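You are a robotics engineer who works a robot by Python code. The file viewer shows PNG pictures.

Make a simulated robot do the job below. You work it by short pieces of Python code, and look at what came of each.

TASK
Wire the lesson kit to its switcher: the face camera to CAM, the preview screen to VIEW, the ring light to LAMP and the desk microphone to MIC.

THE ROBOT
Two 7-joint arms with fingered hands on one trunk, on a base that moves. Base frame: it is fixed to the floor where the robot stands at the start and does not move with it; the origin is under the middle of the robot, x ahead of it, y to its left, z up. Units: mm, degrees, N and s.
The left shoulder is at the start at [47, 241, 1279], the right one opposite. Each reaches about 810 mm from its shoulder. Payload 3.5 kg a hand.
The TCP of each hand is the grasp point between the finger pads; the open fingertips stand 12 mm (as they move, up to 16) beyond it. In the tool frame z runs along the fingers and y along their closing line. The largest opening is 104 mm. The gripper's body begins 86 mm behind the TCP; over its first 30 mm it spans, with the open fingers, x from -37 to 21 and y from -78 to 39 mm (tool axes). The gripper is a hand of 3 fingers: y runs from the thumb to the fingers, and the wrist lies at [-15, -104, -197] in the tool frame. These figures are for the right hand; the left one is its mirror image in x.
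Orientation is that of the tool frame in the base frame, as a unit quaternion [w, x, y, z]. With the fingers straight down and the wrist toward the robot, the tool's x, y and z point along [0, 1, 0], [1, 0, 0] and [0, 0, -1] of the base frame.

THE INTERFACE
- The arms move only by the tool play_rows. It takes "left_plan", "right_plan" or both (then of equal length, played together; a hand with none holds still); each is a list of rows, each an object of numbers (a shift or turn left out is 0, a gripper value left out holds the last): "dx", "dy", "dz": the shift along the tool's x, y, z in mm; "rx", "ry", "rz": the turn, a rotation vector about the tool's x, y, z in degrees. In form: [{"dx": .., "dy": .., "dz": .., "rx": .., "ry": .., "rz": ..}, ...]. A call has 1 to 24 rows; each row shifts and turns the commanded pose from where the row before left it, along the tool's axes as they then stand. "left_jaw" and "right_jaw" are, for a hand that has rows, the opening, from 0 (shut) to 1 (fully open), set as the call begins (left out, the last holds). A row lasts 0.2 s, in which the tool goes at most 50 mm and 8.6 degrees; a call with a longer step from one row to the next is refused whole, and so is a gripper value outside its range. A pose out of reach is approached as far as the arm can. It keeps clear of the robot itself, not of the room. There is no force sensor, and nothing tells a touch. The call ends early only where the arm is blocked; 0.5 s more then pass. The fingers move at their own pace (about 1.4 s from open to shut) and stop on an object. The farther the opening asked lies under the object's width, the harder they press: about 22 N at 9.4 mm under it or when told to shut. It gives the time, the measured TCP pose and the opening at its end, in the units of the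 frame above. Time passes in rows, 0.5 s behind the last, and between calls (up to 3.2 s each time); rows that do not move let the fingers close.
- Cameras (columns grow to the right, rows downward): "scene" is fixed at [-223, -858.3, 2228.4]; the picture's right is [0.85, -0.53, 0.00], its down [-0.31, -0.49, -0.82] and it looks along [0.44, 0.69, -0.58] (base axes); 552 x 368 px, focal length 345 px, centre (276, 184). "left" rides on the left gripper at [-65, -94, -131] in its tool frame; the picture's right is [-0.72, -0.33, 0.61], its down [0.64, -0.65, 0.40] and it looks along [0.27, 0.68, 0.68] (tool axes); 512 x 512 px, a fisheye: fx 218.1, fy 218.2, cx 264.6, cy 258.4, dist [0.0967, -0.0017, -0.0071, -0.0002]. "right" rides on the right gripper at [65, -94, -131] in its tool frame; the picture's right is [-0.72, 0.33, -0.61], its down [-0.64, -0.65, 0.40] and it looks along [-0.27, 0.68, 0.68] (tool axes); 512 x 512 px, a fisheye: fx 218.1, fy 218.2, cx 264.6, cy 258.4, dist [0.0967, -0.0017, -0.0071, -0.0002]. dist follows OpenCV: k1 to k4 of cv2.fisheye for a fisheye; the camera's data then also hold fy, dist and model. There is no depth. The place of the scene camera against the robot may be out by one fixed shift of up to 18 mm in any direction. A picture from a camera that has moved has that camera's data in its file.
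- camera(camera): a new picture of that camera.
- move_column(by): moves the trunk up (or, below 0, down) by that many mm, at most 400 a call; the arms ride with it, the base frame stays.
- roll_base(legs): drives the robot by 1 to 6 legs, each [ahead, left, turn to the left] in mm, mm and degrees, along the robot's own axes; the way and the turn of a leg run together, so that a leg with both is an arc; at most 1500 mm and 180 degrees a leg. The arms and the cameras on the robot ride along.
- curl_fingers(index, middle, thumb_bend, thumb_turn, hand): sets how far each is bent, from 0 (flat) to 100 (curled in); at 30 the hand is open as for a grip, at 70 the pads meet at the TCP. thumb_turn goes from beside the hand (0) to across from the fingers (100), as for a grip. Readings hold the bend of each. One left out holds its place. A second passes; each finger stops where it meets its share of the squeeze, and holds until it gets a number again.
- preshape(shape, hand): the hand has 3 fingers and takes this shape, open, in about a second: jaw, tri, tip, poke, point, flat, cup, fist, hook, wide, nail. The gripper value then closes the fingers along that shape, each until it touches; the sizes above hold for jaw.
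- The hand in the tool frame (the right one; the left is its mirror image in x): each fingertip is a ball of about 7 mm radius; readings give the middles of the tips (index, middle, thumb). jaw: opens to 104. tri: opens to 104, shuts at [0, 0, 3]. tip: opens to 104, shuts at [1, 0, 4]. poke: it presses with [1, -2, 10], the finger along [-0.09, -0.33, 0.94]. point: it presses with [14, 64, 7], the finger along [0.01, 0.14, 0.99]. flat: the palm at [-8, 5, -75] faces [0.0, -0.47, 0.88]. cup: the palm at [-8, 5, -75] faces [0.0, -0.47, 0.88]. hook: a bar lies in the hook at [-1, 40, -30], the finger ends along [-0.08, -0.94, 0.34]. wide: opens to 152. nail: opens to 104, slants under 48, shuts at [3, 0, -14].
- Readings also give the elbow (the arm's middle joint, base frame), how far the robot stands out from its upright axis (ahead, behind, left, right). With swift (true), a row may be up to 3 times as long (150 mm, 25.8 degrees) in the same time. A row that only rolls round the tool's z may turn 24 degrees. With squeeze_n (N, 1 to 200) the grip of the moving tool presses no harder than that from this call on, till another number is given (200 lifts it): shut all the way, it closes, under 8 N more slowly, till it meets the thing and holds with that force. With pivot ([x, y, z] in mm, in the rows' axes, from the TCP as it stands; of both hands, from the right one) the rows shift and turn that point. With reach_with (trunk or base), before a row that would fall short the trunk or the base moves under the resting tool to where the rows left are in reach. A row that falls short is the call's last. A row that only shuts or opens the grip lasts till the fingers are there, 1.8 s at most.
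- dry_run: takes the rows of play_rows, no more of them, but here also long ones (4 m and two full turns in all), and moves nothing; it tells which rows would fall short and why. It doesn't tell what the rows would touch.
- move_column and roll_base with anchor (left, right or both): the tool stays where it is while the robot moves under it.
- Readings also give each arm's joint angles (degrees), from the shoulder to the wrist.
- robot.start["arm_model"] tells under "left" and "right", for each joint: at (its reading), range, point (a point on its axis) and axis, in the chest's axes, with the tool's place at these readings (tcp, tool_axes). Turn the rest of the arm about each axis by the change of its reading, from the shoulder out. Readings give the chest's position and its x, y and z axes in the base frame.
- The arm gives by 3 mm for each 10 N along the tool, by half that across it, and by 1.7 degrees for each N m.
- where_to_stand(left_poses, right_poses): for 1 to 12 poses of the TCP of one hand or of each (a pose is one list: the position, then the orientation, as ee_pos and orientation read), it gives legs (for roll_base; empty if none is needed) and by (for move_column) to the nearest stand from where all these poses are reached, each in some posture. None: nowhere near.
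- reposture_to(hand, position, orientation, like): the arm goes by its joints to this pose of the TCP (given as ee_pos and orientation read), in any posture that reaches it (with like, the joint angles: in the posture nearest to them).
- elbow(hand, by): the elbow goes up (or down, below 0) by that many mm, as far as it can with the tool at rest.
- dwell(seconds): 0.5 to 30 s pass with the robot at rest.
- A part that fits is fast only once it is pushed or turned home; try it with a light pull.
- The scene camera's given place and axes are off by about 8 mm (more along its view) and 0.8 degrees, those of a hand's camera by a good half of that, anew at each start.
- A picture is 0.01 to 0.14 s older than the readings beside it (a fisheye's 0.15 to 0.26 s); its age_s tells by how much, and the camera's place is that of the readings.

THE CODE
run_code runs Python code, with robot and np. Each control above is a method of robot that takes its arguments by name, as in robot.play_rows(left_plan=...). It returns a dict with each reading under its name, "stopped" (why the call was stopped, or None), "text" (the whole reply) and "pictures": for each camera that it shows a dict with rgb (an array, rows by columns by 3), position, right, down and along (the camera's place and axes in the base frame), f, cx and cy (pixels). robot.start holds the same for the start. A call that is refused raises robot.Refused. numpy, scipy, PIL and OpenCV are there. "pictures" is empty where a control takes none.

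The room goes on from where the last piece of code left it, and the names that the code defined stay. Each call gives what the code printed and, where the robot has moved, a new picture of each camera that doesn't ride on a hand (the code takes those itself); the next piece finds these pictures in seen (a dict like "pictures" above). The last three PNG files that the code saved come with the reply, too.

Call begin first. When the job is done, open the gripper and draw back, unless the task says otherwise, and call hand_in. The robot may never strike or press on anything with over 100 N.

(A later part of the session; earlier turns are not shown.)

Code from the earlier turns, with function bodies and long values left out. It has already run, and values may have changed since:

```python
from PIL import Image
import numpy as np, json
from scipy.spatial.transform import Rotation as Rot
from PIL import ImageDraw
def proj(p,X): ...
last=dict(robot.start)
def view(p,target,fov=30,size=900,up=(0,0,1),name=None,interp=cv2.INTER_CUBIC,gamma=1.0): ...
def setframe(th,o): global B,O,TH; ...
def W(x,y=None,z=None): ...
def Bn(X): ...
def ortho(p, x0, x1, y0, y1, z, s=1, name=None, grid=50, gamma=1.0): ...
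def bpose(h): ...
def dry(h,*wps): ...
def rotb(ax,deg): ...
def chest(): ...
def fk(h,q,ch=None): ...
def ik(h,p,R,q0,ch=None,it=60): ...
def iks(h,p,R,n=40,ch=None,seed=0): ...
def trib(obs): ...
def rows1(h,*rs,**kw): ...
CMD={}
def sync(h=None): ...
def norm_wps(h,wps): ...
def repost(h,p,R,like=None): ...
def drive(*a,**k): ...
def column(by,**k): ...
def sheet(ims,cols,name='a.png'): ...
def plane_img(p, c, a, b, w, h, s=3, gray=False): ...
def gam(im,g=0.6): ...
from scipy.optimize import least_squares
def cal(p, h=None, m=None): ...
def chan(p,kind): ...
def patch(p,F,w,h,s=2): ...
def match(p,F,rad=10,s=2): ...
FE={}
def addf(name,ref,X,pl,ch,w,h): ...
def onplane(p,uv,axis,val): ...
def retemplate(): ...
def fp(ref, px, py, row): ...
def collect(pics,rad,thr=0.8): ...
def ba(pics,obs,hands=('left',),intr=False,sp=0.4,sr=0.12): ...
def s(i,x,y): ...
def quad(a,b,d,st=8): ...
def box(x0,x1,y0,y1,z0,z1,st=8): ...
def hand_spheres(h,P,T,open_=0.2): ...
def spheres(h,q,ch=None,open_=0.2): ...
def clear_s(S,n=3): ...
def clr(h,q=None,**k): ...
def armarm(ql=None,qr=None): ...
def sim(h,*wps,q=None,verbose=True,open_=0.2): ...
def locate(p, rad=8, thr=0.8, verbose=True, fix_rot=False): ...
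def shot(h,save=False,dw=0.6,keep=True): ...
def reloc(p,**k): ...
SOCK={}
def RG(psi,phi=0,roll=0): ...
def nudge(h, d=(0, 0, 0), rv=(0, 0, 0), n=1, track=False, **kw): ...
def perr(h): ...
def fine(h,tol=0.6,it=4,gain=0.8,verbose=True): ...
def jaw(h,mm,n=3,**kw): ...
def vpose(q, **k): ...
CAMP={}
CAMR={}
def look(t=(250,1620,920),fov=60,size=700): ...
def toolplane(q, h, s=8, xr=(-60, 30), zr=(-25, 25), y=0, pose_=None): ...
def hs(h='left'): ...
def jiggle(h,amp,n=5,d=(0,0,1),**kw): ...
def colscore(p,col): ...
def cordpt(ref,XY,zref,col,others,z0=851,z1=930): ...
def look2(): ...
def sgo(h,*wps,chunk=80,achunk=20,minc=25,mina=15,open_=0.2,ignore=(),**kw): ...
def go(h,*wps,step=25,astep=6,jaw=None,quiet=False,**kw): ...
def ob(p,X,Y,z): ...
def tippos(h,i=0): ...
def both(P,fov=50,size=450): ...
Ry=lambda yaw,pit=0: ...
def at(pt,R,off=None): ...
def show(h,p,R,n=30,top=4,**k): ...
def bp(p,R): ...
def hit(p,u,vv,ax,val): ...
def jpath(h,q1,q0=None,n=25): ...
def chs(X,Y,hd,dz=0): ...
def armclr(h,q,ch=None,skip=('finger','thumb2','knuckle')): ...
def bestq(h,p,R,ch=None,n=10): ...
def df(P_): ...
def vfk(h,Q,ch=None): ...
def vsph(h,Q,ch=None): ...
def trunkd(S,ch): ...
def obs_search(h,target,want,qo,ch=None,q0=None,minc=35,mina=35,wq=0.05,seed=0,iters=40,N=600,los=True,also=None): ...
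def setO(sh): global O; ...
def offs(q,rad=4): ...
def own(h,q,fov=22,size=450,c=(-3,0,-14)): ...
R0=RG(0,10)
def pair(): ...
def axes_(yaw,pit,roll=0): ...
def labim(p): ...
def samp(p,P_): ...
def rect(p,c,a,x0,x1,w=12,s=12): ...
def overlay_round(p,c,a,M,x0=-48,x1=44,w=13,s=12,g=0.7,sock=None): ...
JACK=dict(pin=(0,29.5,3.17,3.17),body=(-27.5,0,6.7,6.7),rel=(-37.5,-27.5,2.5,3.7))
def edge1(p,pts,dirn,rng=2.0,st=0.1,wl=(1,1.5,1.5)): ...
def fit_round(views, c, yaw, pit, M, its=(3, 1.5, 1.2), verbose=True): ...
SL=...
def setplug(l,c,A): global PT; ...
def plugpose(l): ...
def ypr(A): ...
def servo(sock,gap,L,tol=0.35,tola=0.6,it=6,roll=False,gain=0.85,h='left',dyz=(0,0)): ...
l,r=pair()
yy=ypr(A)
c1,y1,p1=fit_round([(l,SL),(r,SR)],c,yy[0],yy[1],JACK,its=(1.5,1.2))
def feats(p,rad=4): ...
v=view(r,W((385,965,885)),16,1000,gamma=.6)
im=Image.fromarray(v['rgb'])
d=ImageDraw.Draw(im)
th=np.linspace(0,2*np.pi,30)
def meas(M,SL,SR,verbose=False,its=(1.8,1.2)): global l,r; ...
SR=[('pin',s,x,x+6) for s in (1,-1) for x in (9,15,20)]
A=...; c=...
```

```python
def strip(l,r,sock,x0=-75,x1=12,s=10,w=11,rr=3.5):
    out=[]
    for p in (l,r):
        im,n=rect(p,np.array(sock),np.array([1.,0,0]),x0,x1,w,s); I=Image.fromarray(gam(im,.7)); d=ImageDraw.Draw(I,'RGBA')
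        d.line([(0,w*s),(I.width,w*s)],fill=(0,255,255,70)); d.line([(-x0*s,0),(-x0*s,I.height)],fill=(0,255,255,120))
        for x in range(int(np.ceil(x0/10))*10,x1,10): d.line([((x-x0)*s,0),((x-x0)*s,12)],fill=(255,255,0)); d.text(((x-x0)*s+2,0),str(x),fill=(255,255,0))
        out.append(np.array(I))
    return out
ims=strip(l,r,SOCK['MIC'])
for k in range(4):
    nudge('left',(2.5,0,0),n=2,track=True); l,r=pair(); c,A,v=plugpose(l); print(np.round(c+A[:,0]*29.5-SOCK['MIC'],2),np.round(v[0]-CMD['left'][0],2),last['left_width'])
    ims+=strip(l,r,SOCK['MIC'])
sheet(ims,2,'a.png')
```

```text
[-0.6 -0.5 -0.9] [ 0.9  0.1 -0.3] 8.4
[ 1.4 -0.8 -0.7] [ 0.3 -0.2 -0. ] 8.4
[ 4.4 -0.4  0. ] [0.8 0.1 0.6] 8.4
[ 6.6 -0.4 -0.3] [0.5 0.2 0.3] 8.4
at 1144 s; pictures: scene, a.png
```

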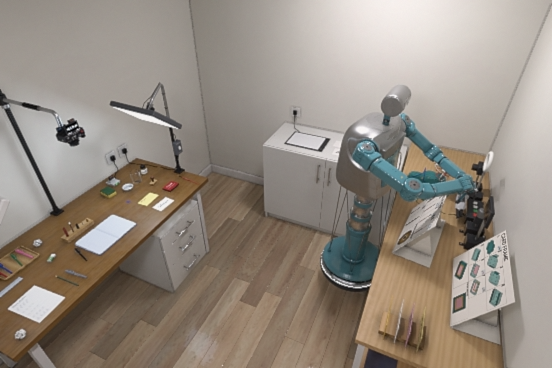

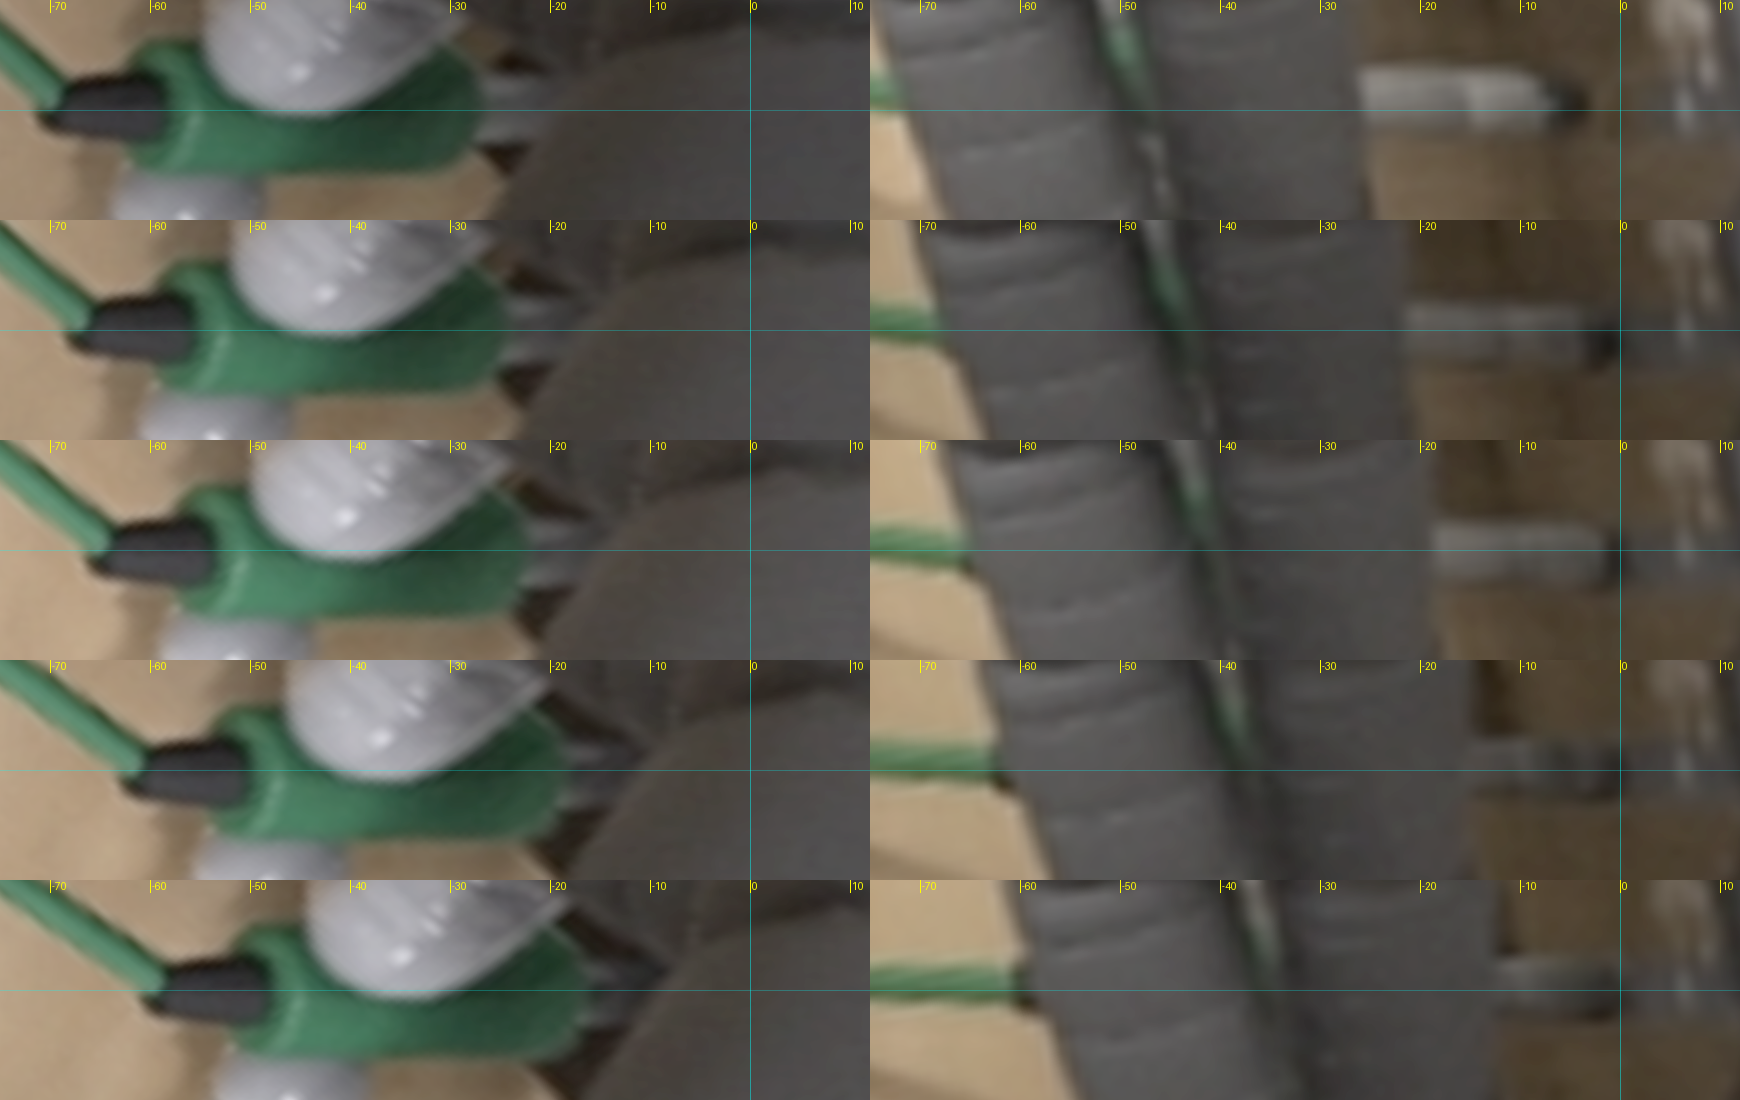

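```python
ims=[]
for k in range(4):
    nudge('left',(4,0,0),n=2,track=True); l,r=pair(); c,A,v=plugpose(l); print(np.round(c+A[:,0]*29.5-SOCK['MIC'],2),np.round(v[0]-CMD['left'][0],2),last['left_width'])
    ims+=strip(l,r,SOCK['MIC'])
sheet(ims,2,'a.png')
```

```text
Traceback (most recent call last):
  File "code151", line 4, in <module>
    nudge('left',(4,0,0),n=2,track=True); l,r=pair(); c,A,v=plugpose(l); print(np.round(c+A[:,0]*29.5-SOCK['MIC'],2),np.round(v[0]-CMD['left'][0],2),last['left_width'])
                                                            ~~~~~~~~^^^
  File "code147", line 7, in plugpose
    if v is None: raise RuntimeError('no fix')
                  ^^^^^^^^^^^^^^^^^^^^^^^^^^^^
RuntimeError: no fix
at 1145 s; pictures: scene
```

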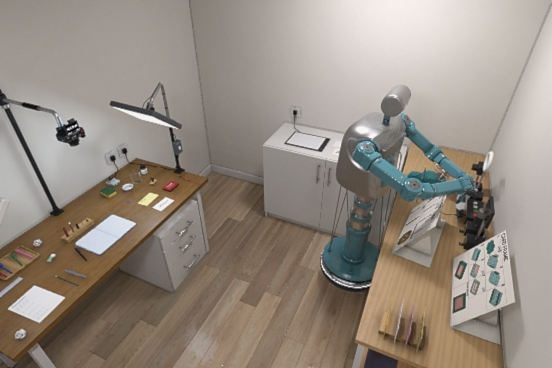

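```python
feats(l); print(bpose('left')[0]-CMD['left'][0])
for n,F in FE.items():
    m=match(l,F,4); d=Bn(l['position'])-F['X']; print(n,None if m is None else round(float(m[1]),2),end='; ')
sheet([view(l,W((370,1000,881)),90,800,gamma=.7)['rgb'],view(r,W((370,965,881)),25,800,gamma=.7)['rgb']],2,'a.png')
```

```text
tCAM [4.0, -0.11] 0.94;   tVIEW [3.64, 0.51] 0.71;   sCAM [3.54, -0.26] 0.87;None
[-1.5 -0.6 -1.9]
tOUTc None; sCAMERA None; tPOWER None; sPOWER None; tLAMP None; tCAM 0.94; tVIEW 0.71; tMIC None; sLAMP None; sCAM 0.87; sVIEW 0.65; sMIC None; tOUTm None; sMICRO None; b1 None; b2 None; b3 None; b4 None;
at 1145 s; pictures: a.png
```

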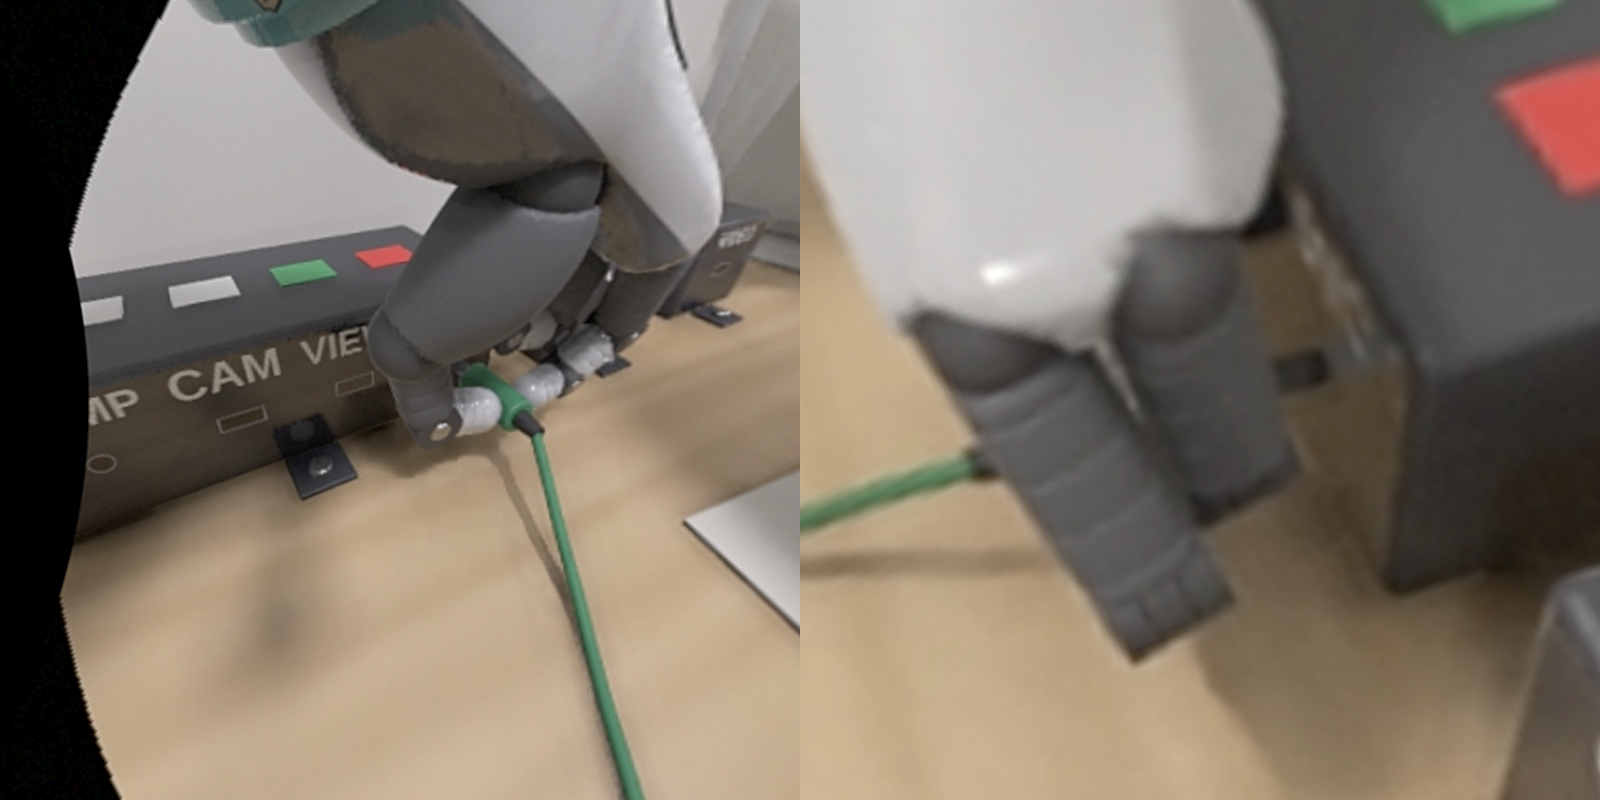

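```python
def reloc(p,rad=None,**k):
    if 'shift' in p: return p
    r1=locate(p,rad=9,verbose=False)
    if r1 is None: return p
    q=dict(p); q.update(r1[1]); 
    ob=[(n,match(q,F,3)) for n,F in FE.items()]; ob=[(n,m[0]) for n,m in ob if m and m[1]>0.78]
    if len(ob)<3: q['shift']=r1[0]; q['nf']=0; return q
    P=np.array([W(FE[n]['X']) for n,_ in ob]);U=np.array([u for _,u in ob])
    def mk(x):
        o={k:p[k] for k in['f','fy','cx','cy','dist','model']}; D=Rot.from_rotvec(B@np.radians(x[3:])).as_matrix(); o['position']=p['position']+B@x[:3]
        for k in['right','down','along']: o[k]=D@p[k]
        return o
    s=least_squares(lambda x:np.r_[((proj(mk(x),P)-U)/0.12).ravel(),x[:3]/3,x[3:]/0.2],r1[0],loss='soft_l1',f_scale=2)
    q.update(mk(s.x)); q['shift']=s.x; q['nf']=len(ob); return q
def vpose(q,**k):
    c=reloc(q)
    if 'shift' not in c: return None
    h=q['hand']; Rc=np.array([c['right'],c['down'],c['along']]).T; Rt=Rc@CAMR[h].T; return Bn(c['position']-Rt@CAMP[h]),B.T@Rt
ims=[]
for k in range(4):
    if k: nudge('left',(4,0,0),n=2,track=True)
    l,r=pair(); c,A,v=plugpose(l); print(np.round(c+A[:,0]*29.5-SOCK['MIC'],2),np.round(v[0]-CMD['left'][0],2),last['left_width'],l['nf'],l['shift'])
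    ims+=strip(l,r,SOCK['MIC'])
sheet(ims,2,'a.png')
```

```text
[ 9.9 -0.7 -0.6] [-0.2 -0.1  0. ] 8.5 4 [ 0.7 -0.7  2.3  0.1  0.1  0. ]
[12.7 -0.9 -0.8] [-1.4 -0.2 -0.2] 8.5 4 [-0.1 -0.5 -0.3  0.2  0.1 -0. ]
[17.3 -2.  -0.1] [-0.8 -1.3  0.5] 8.5 5 [ 1.5 -0.6 -0.   0.2  0.2 -0.1]
[21.7 -1.8 -0.2] [-0.4 -1.   0.3] 8.6 4 [-0.1 -0.5  0.5  0.2  0.1  0. ]
at 1150 s; pictures: scene, a.png
```

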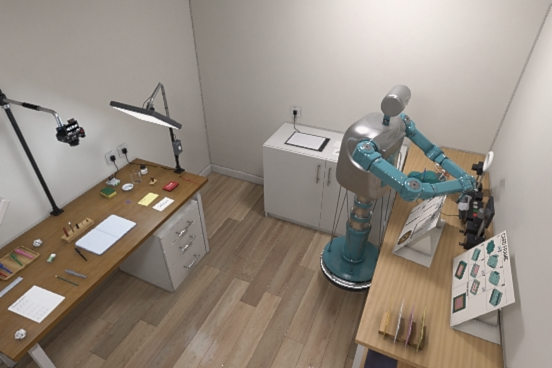

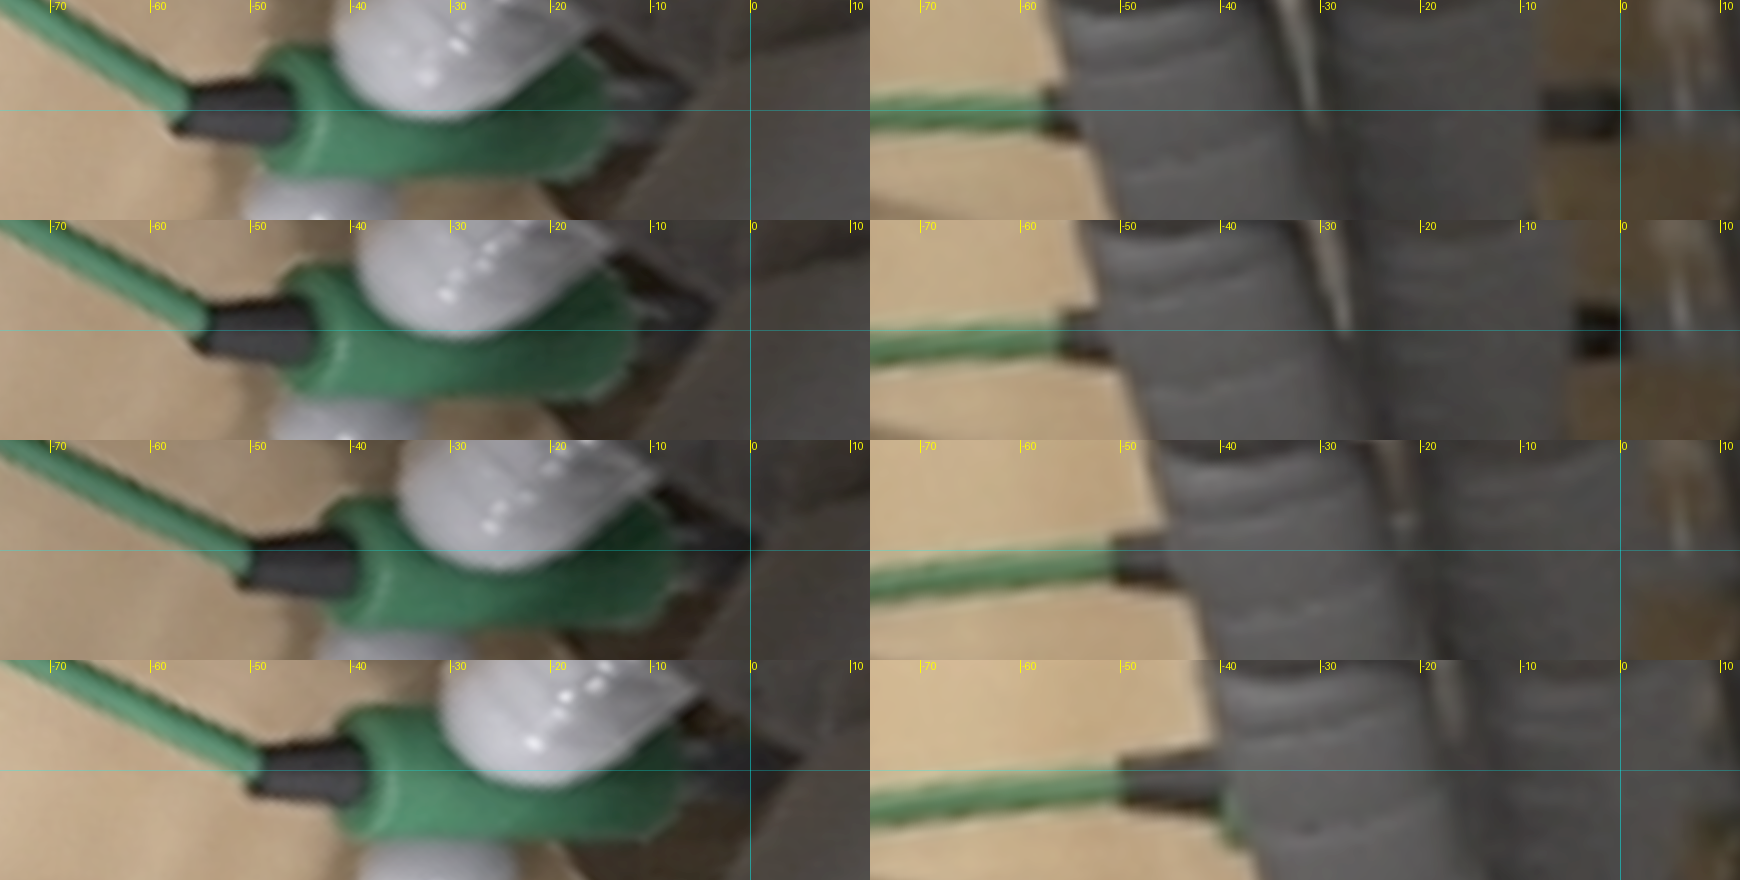

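```python
def pinch(l,h='left'):
    v=vpose(l); t=np.array(last[h+'_fingertips']); return v[0]+v[1]@np.array([-3.6,-1.2,-14.2])
print(pinch(l)-SOCK['MIC'])
nudge('left',(0,1.3,0),track=True)
jaw('left',24,5); l,r=pair(); ims=strip(l,r,SOCK['MIC']); print(pinch(l)-SOCK['MIC'])
e=SOCK['MIC']+(-47.5,0,0)-pinch(l); nudge('left',e,n=4,track=True)
l,r=pair(); ims+=strip(l,r,SOCK['MIC']); print(pinch(l)-SOCK['MIC']); hs('left')
sheet(ims,2,'a.png')
```

```text
[-26.4   0.    2.4]
[-25.    1.7   2.4]
[-47.6   0.7  -0.2]
  z [347.5 964.8 867. ] w 23.9 [[-2.0, 18.5, -13.1], [9.3, -4.3, -48.1], [-2.0, -19.4, -14.6]] [71.0, 93.0, 50.0, 100.0]
at 1155 s; pictures: scene, a.png
```

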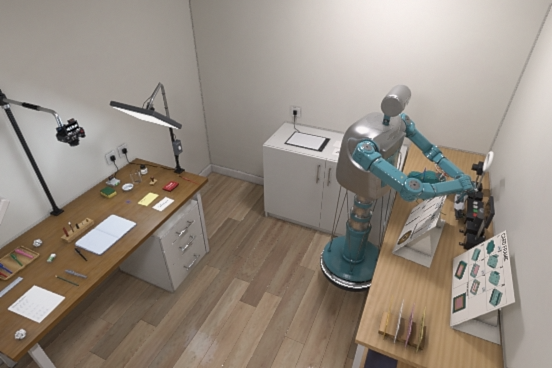

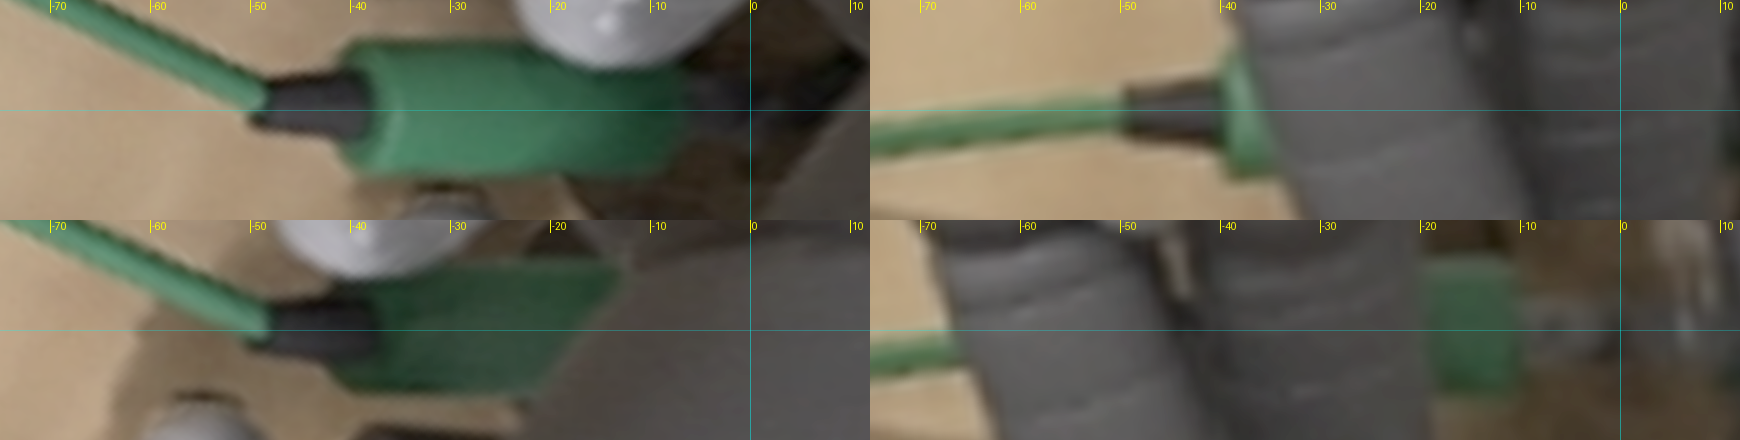

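```python
nudge('left',(2,-0.5,0),track=True); jaw('left',0,8,squeeze_n=8); l,r=pair(); ims=strip(l,r,SOCK['MIC']); print(pinch(l)-SOCK['MIC']); hs('left')
for k in range(3):
    nudge('left',(3,0,0),n=2,track=True); l,r=pair(); v=vpose(l); print(np.round(pinch(l)-SOCK['MIC'],2),np.round(v[0]-CMD['left'][0],2),last['left_width'],last['left_fingertips'])
    ims+=strip(l,r,SOCK['MIC'])
sheet(ims,2,'a.png')
```

```text
[-45.5   0.   -0.1]
  z [351.3 965.9 865.9] w 2.2 [[-4.2, 5.6, -14.2], [8.4, -3.9, -53.7], [-3.3, -12.2, -14.2]] [76.0, 98.0, 50.0, 100.0]
[-44.8   0.4  -0.4] [-1.4  0.2 -0. ] 1.9 [[-4.0, 5.4, -14.6], [9.0, -2.6, -54.3], [-3.3, -12.2, -14.2]]
[-43.4   0.4  -0.4] [-3.   0.3 -0.1] 1.1 [[-5.0, 5.1, -12.7], [7.3, -2.1, -58.3], [-4.3, -12.6, -15.1]]
[-42.1   0.2  -0.5] [-4.7  0.1 -0.2] 1.0 [[-5.0, 5.1, -12.7], [7.3, -2.1, -58.3], [-4.3, -12.6, -15.1]]
at 1163 s; pictures: scene, a.png
```

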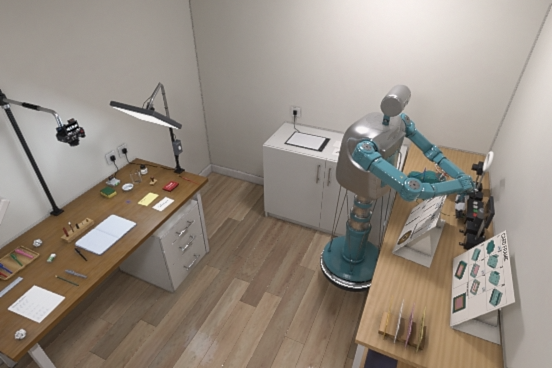

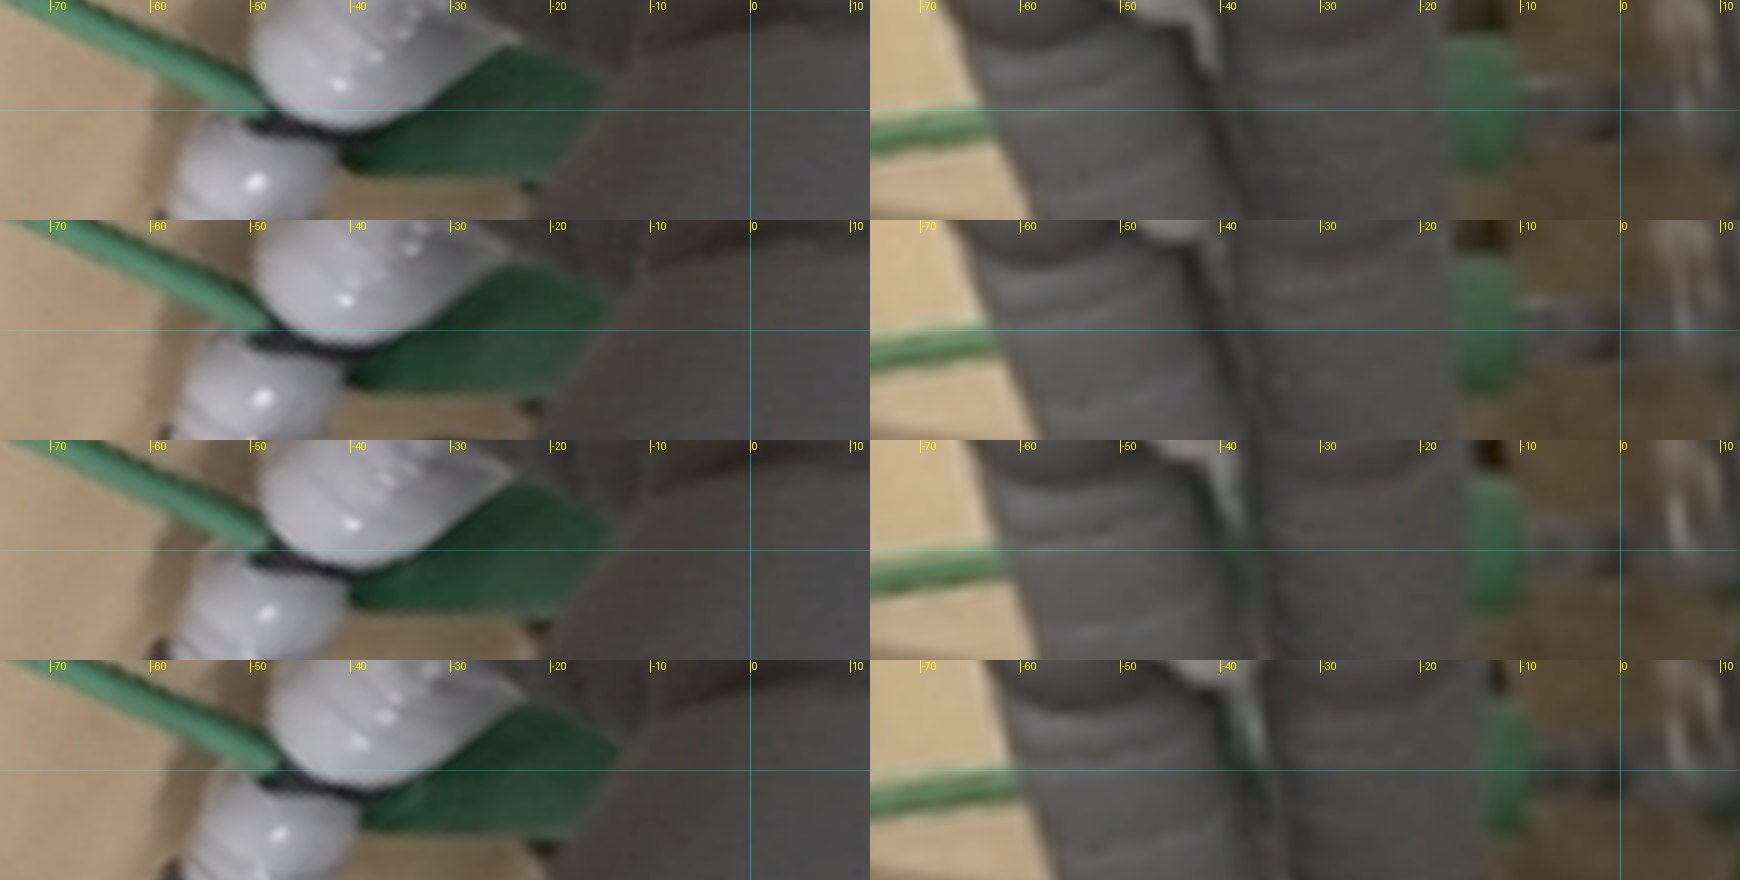

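```python
v=vpose(l); print(np.degrees(Rot.from_matrix(v[1]@CMD['left'][1].T).as_rotvec()), perr('left'))
print(ypr(v[1]),ypr(CMD['left'][1]), last['left_joint angles'], chest()[0])
sheet([view(l,W((370,975,885)),60,800,gamma=.7)['rgb'],view(r,W((370,965,881)),25,800,gamma=.7)['rgb']],2,'a.png')
```

```text
[ 0.1  0.4 -0.1] (array([ 7.2, -1.3,  2. ]), array([-0.2, -0.2,  0.1]))
[   1.4   11.1 -179.9] [  1.5  11.5 180. ] [47.8, 27.0, -53.8, 75.6, 66.4, -53.9, -47.7] [-174.4  983.7 1281. ]
at 1163 s; pictures: a.png
```

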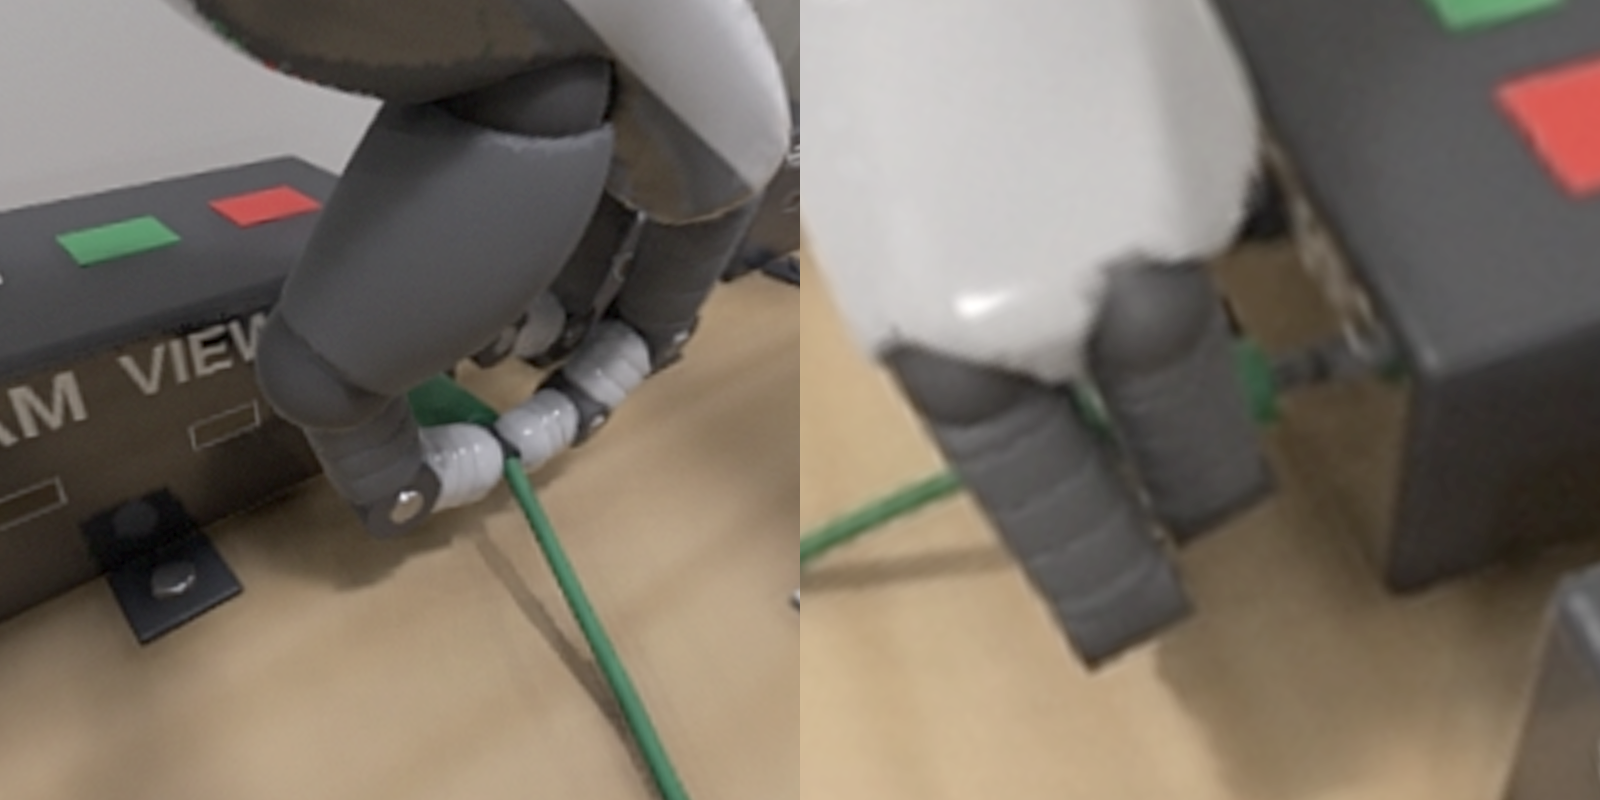

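```python
ims=[]
for k in range(3):
    nudge('left',(2,0,0),n=2,track=True); l,r=pair(); v=vpose(l); print(np.round(pinch(l)-SOCK['MIC'],2),np.round(v[0]-CMD['left'][0],2),last['left_width'],last['left_fingertips'],chest()[0])
    ims+=strip(l,r,SOCK['MIC'])
    if v[0][0]-CMD['left'][0][0]<-8: break
sheet(ims,2,'a.png')
```

```text
[-39.    0.1  -0.2] [-3.6  0.   0.1] 1.0 [[-5.0, 5.1, -12.7], [7.3, -2.1, -58.3], [-4.3, -12.6, -15.1]] [-174.2  983.7 1281. ]
[-36.7   0.2  -0.4] [-3.4  0.2 -0.1] 1.0 [[-5.0, 5.1, -12.7], [7.3, -2.1, -58.3], [-4.3, -12.6, -15.1]] [-174.2  983.7 1281. ]
[-33.5   0.3  -0.7] [-2.1  0.2 -0.3] 1.0 [[-5.0, 5.1, -12.7], [7.3, -2.1, -58.3], [-4.3, -12.6, -15.1]] [-174.2  983.7 1281. ]
at 1166 s; pictures: scene, a.png
```

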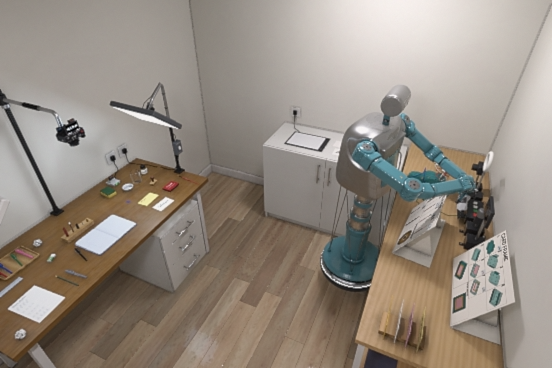

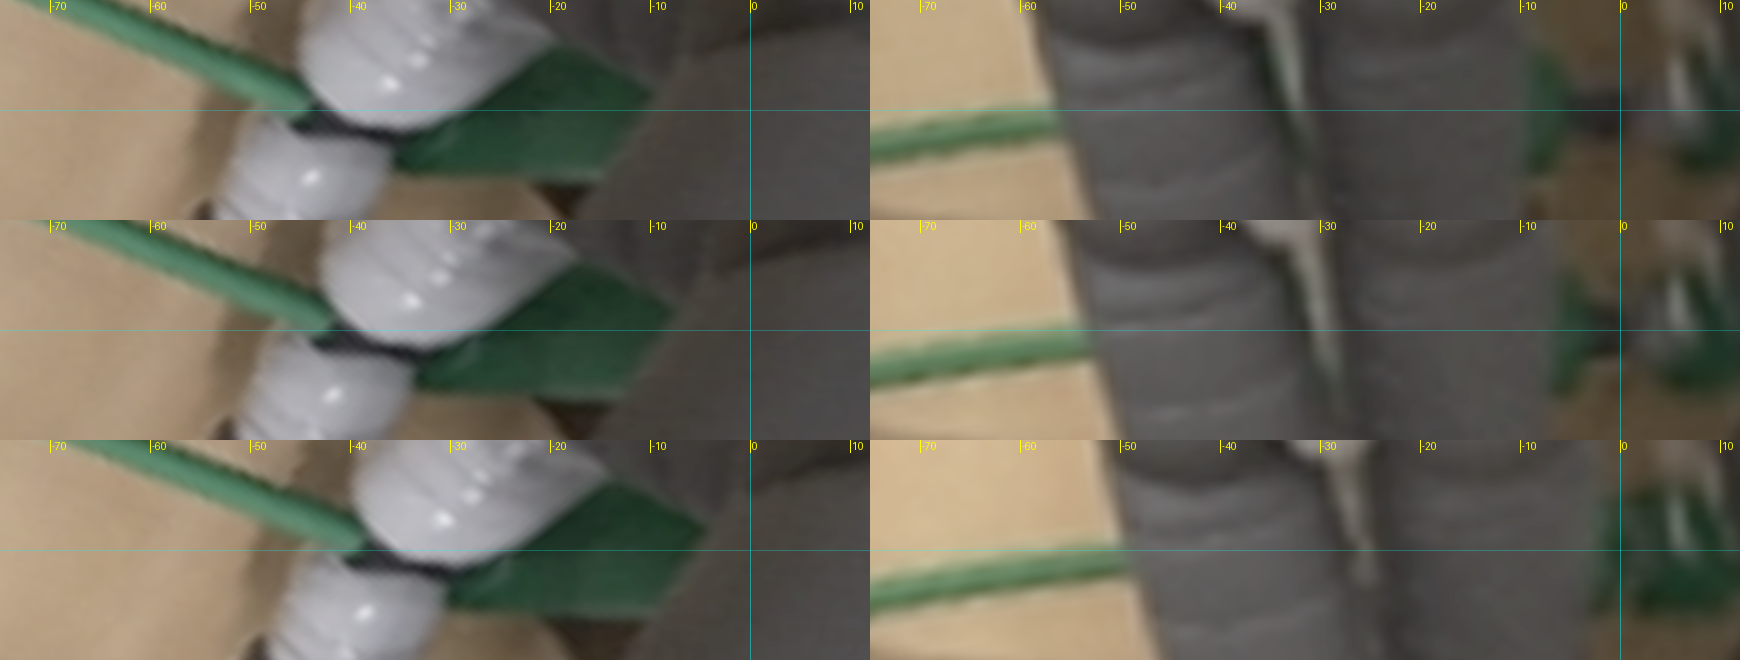

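```python
ims=[]
def step(dx,sock,n=2,show=True):
    global l,r
    nudge('left',(dx,0,0),n=n,track=True); l,r=pair(); v=vpose(l); print('pinch',np.round(pinch(l)-sock,2),'lag',np.round(v[0]-CMD['left'][0],2),last['left_width'])
    if show: ims.extend(strip(l,r,sock))
    return v[0][0]-CMD['left'][0][0]
S_=SOCK['MIC']
step(1.5,S_,show=False); step(1.5,S_); step(-4,S_,show=False); step(-2,S_)
jaw('left',22,4); step(-12,S_,n=3)
sheet(ims,2,'a.png')
```

```text
pinch [-32.6  -0.2  -0.2] lag [-2.7 -0.3  0.1] 1.0
pinch [-31.4  -0.1  -0.4] lag [-3.1 -0.2 -0.1] 1.0
pinch [-32.1   0.2  -0.2] lag [0.3 0.2 0.2] 0.3
pinch [-33.5  -0.2   1.3] lag [ 0.9 -0.3  1.7] 0.0
pinch [-45.6   0.8   0.9] lag [0.8 0.7 1.2] 22.7
at 1175 s; pictures: scene, a.png
```

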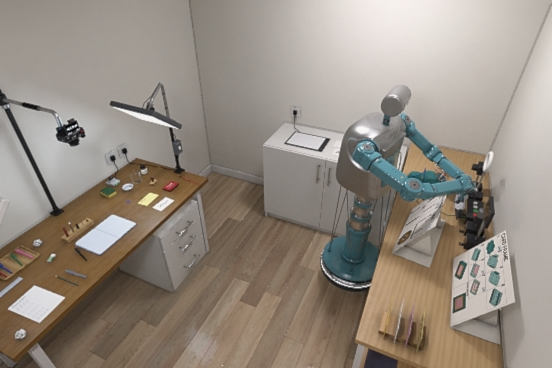

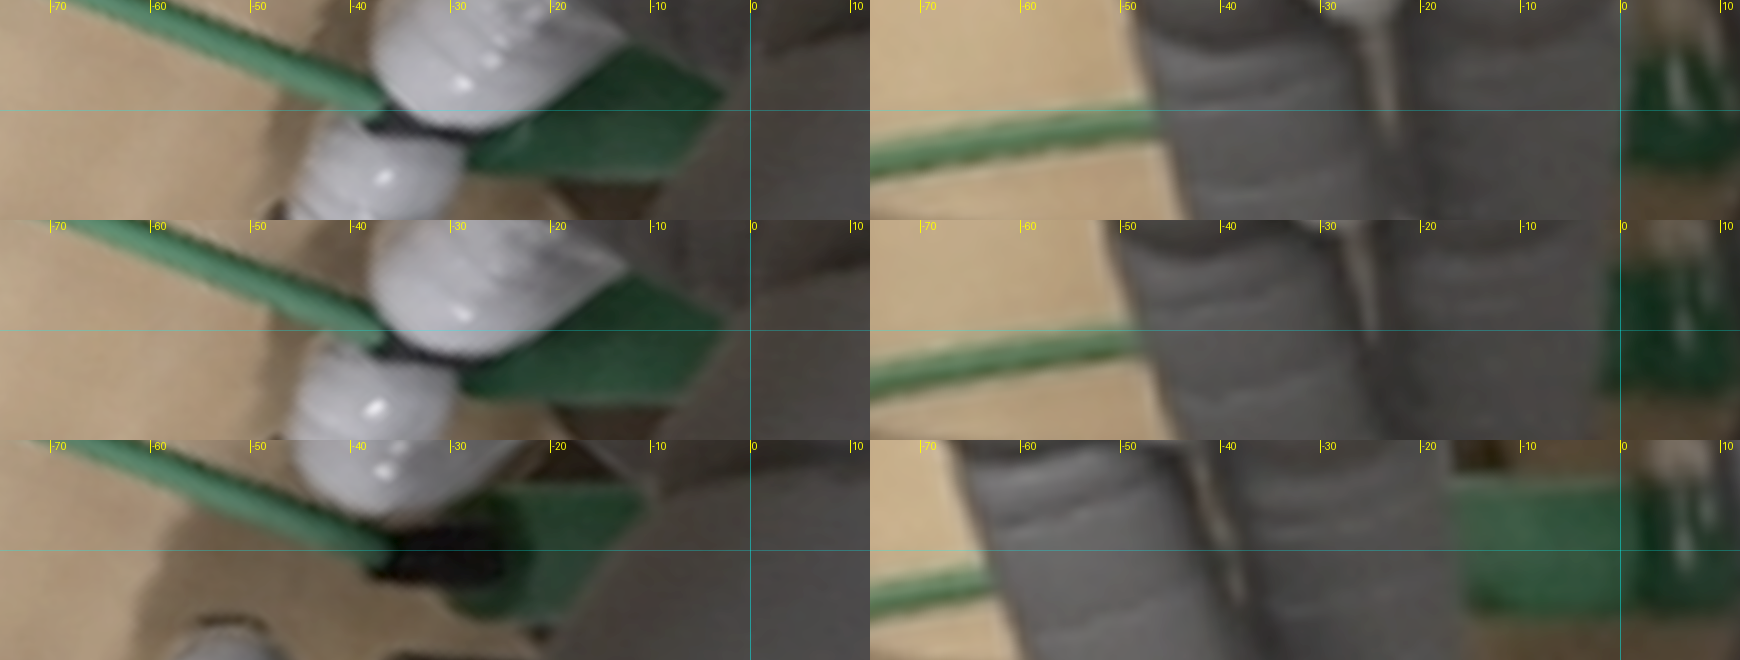

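```python
ims=[]
e=S_+(-34.5,0,-0.3)-pinch(l); nudge('left',e,n=3,track=True); jaw('left',0,8,squeeze_n=8)
step(0.01,S_)
for k in range(5):
    lag=step(2,S_,show=(k>=1))
    if lag<-5: break
step(lag,S_,show=False)
jaw('left',22,4); step(-12,S_,n=3)
sheet(ims,2,'a.png')
```

```text
pinch [-34.8  -0.4  -1.5] lag [ 0.5  0.2 -0. ] 0.5
pinch [-34.3  -0.4  -1.3] lag [-1.   0.3  0.2] 0.5
pinch [-33.7  -0.5  -1.6] lag [-2.4  0.2 -0.1] 0.5
pinch [-32.6  -0.8  -2.1] lag [-3.2 -0.1 -0.7] 0.7
pinch [-31.8  -1.1  -2.2] lag [-4.5 -0.5 -0.8] 0.7
pinch [-31.4  -1.   -2. ] lag [-6.1 -0.3 -0.5] 0.7
pinch [-32.9  -0.3  -1.7] lag [-1.5  0.4 -0.2] 0.3
pinch [-42.1  -0.   -0.1] lag [1.3 0.6 1.3] 23.5
at 1190 s; pictures: scene, a.png
```

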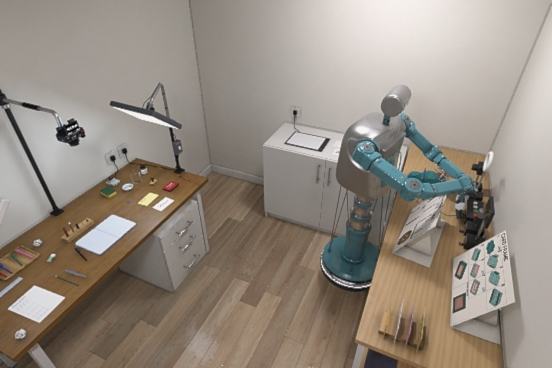

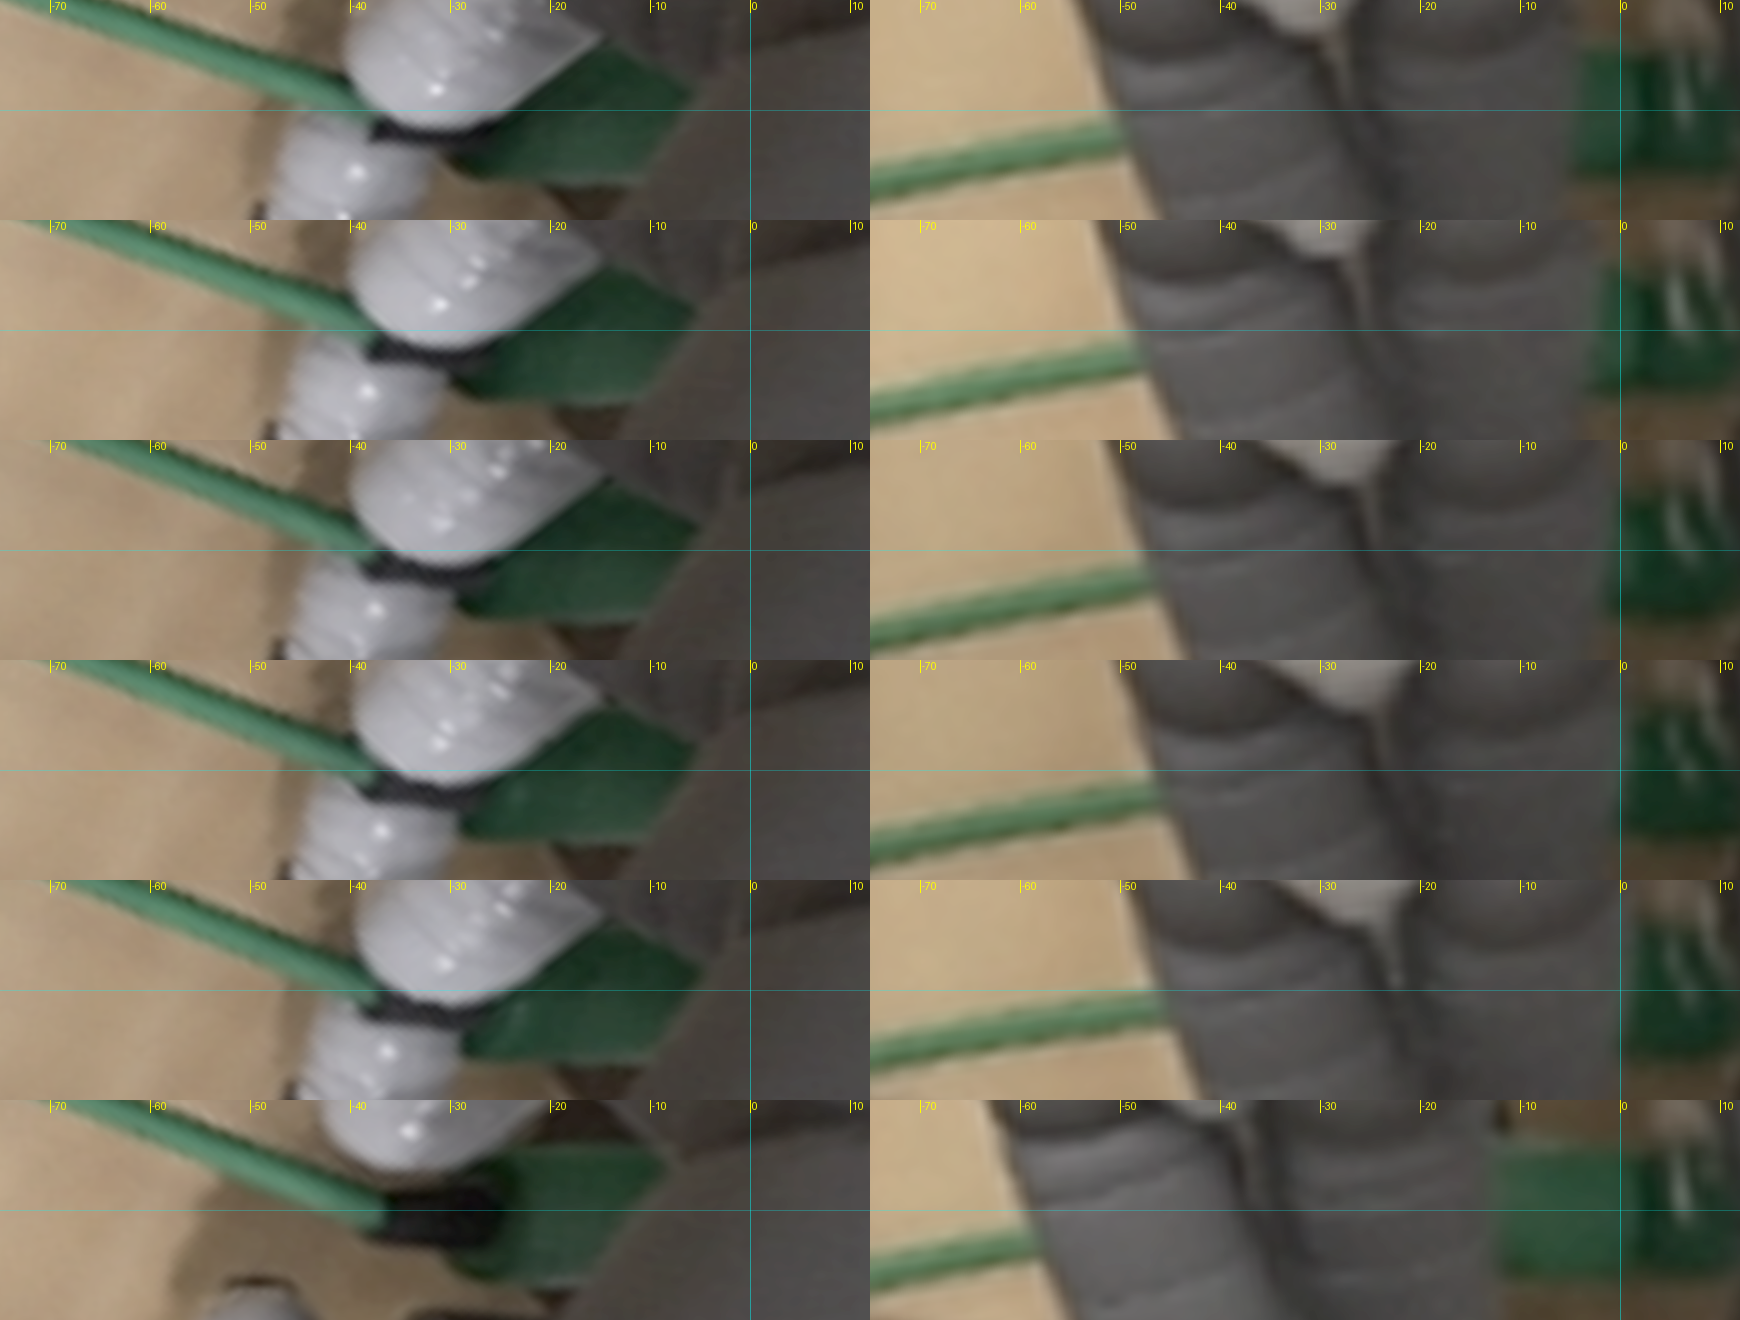

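```python
p,Rr=CMD['left']; go('left',(p+(-8,0,25),Rr),step=8)
sgo('left',at((290,1040,925),R0),at((230,1150,990),RG(0,0)),minc=12,step=20)
l,r=pair()
sheet([np.array(ortho(l,20,420,820,1220,857,2.2)),view(r,W((370,965,881)),25,880,gamma=.7)['rgb']],2,'a.png')
```

```text
left at [345.4 966.  891.8] err [-0.4  2.3  0.6] [-0.1  0.1  0. ] w 23.5
left at [ 232.6 1150.9  974.2] err [-0.4  0.9 -1.8] w 23.4 q [34, 71, -40, 116, 96, -61, -45] min clear (56, 'boxes', 'finger')
at 1196 s; pictures: scene, a.png
```

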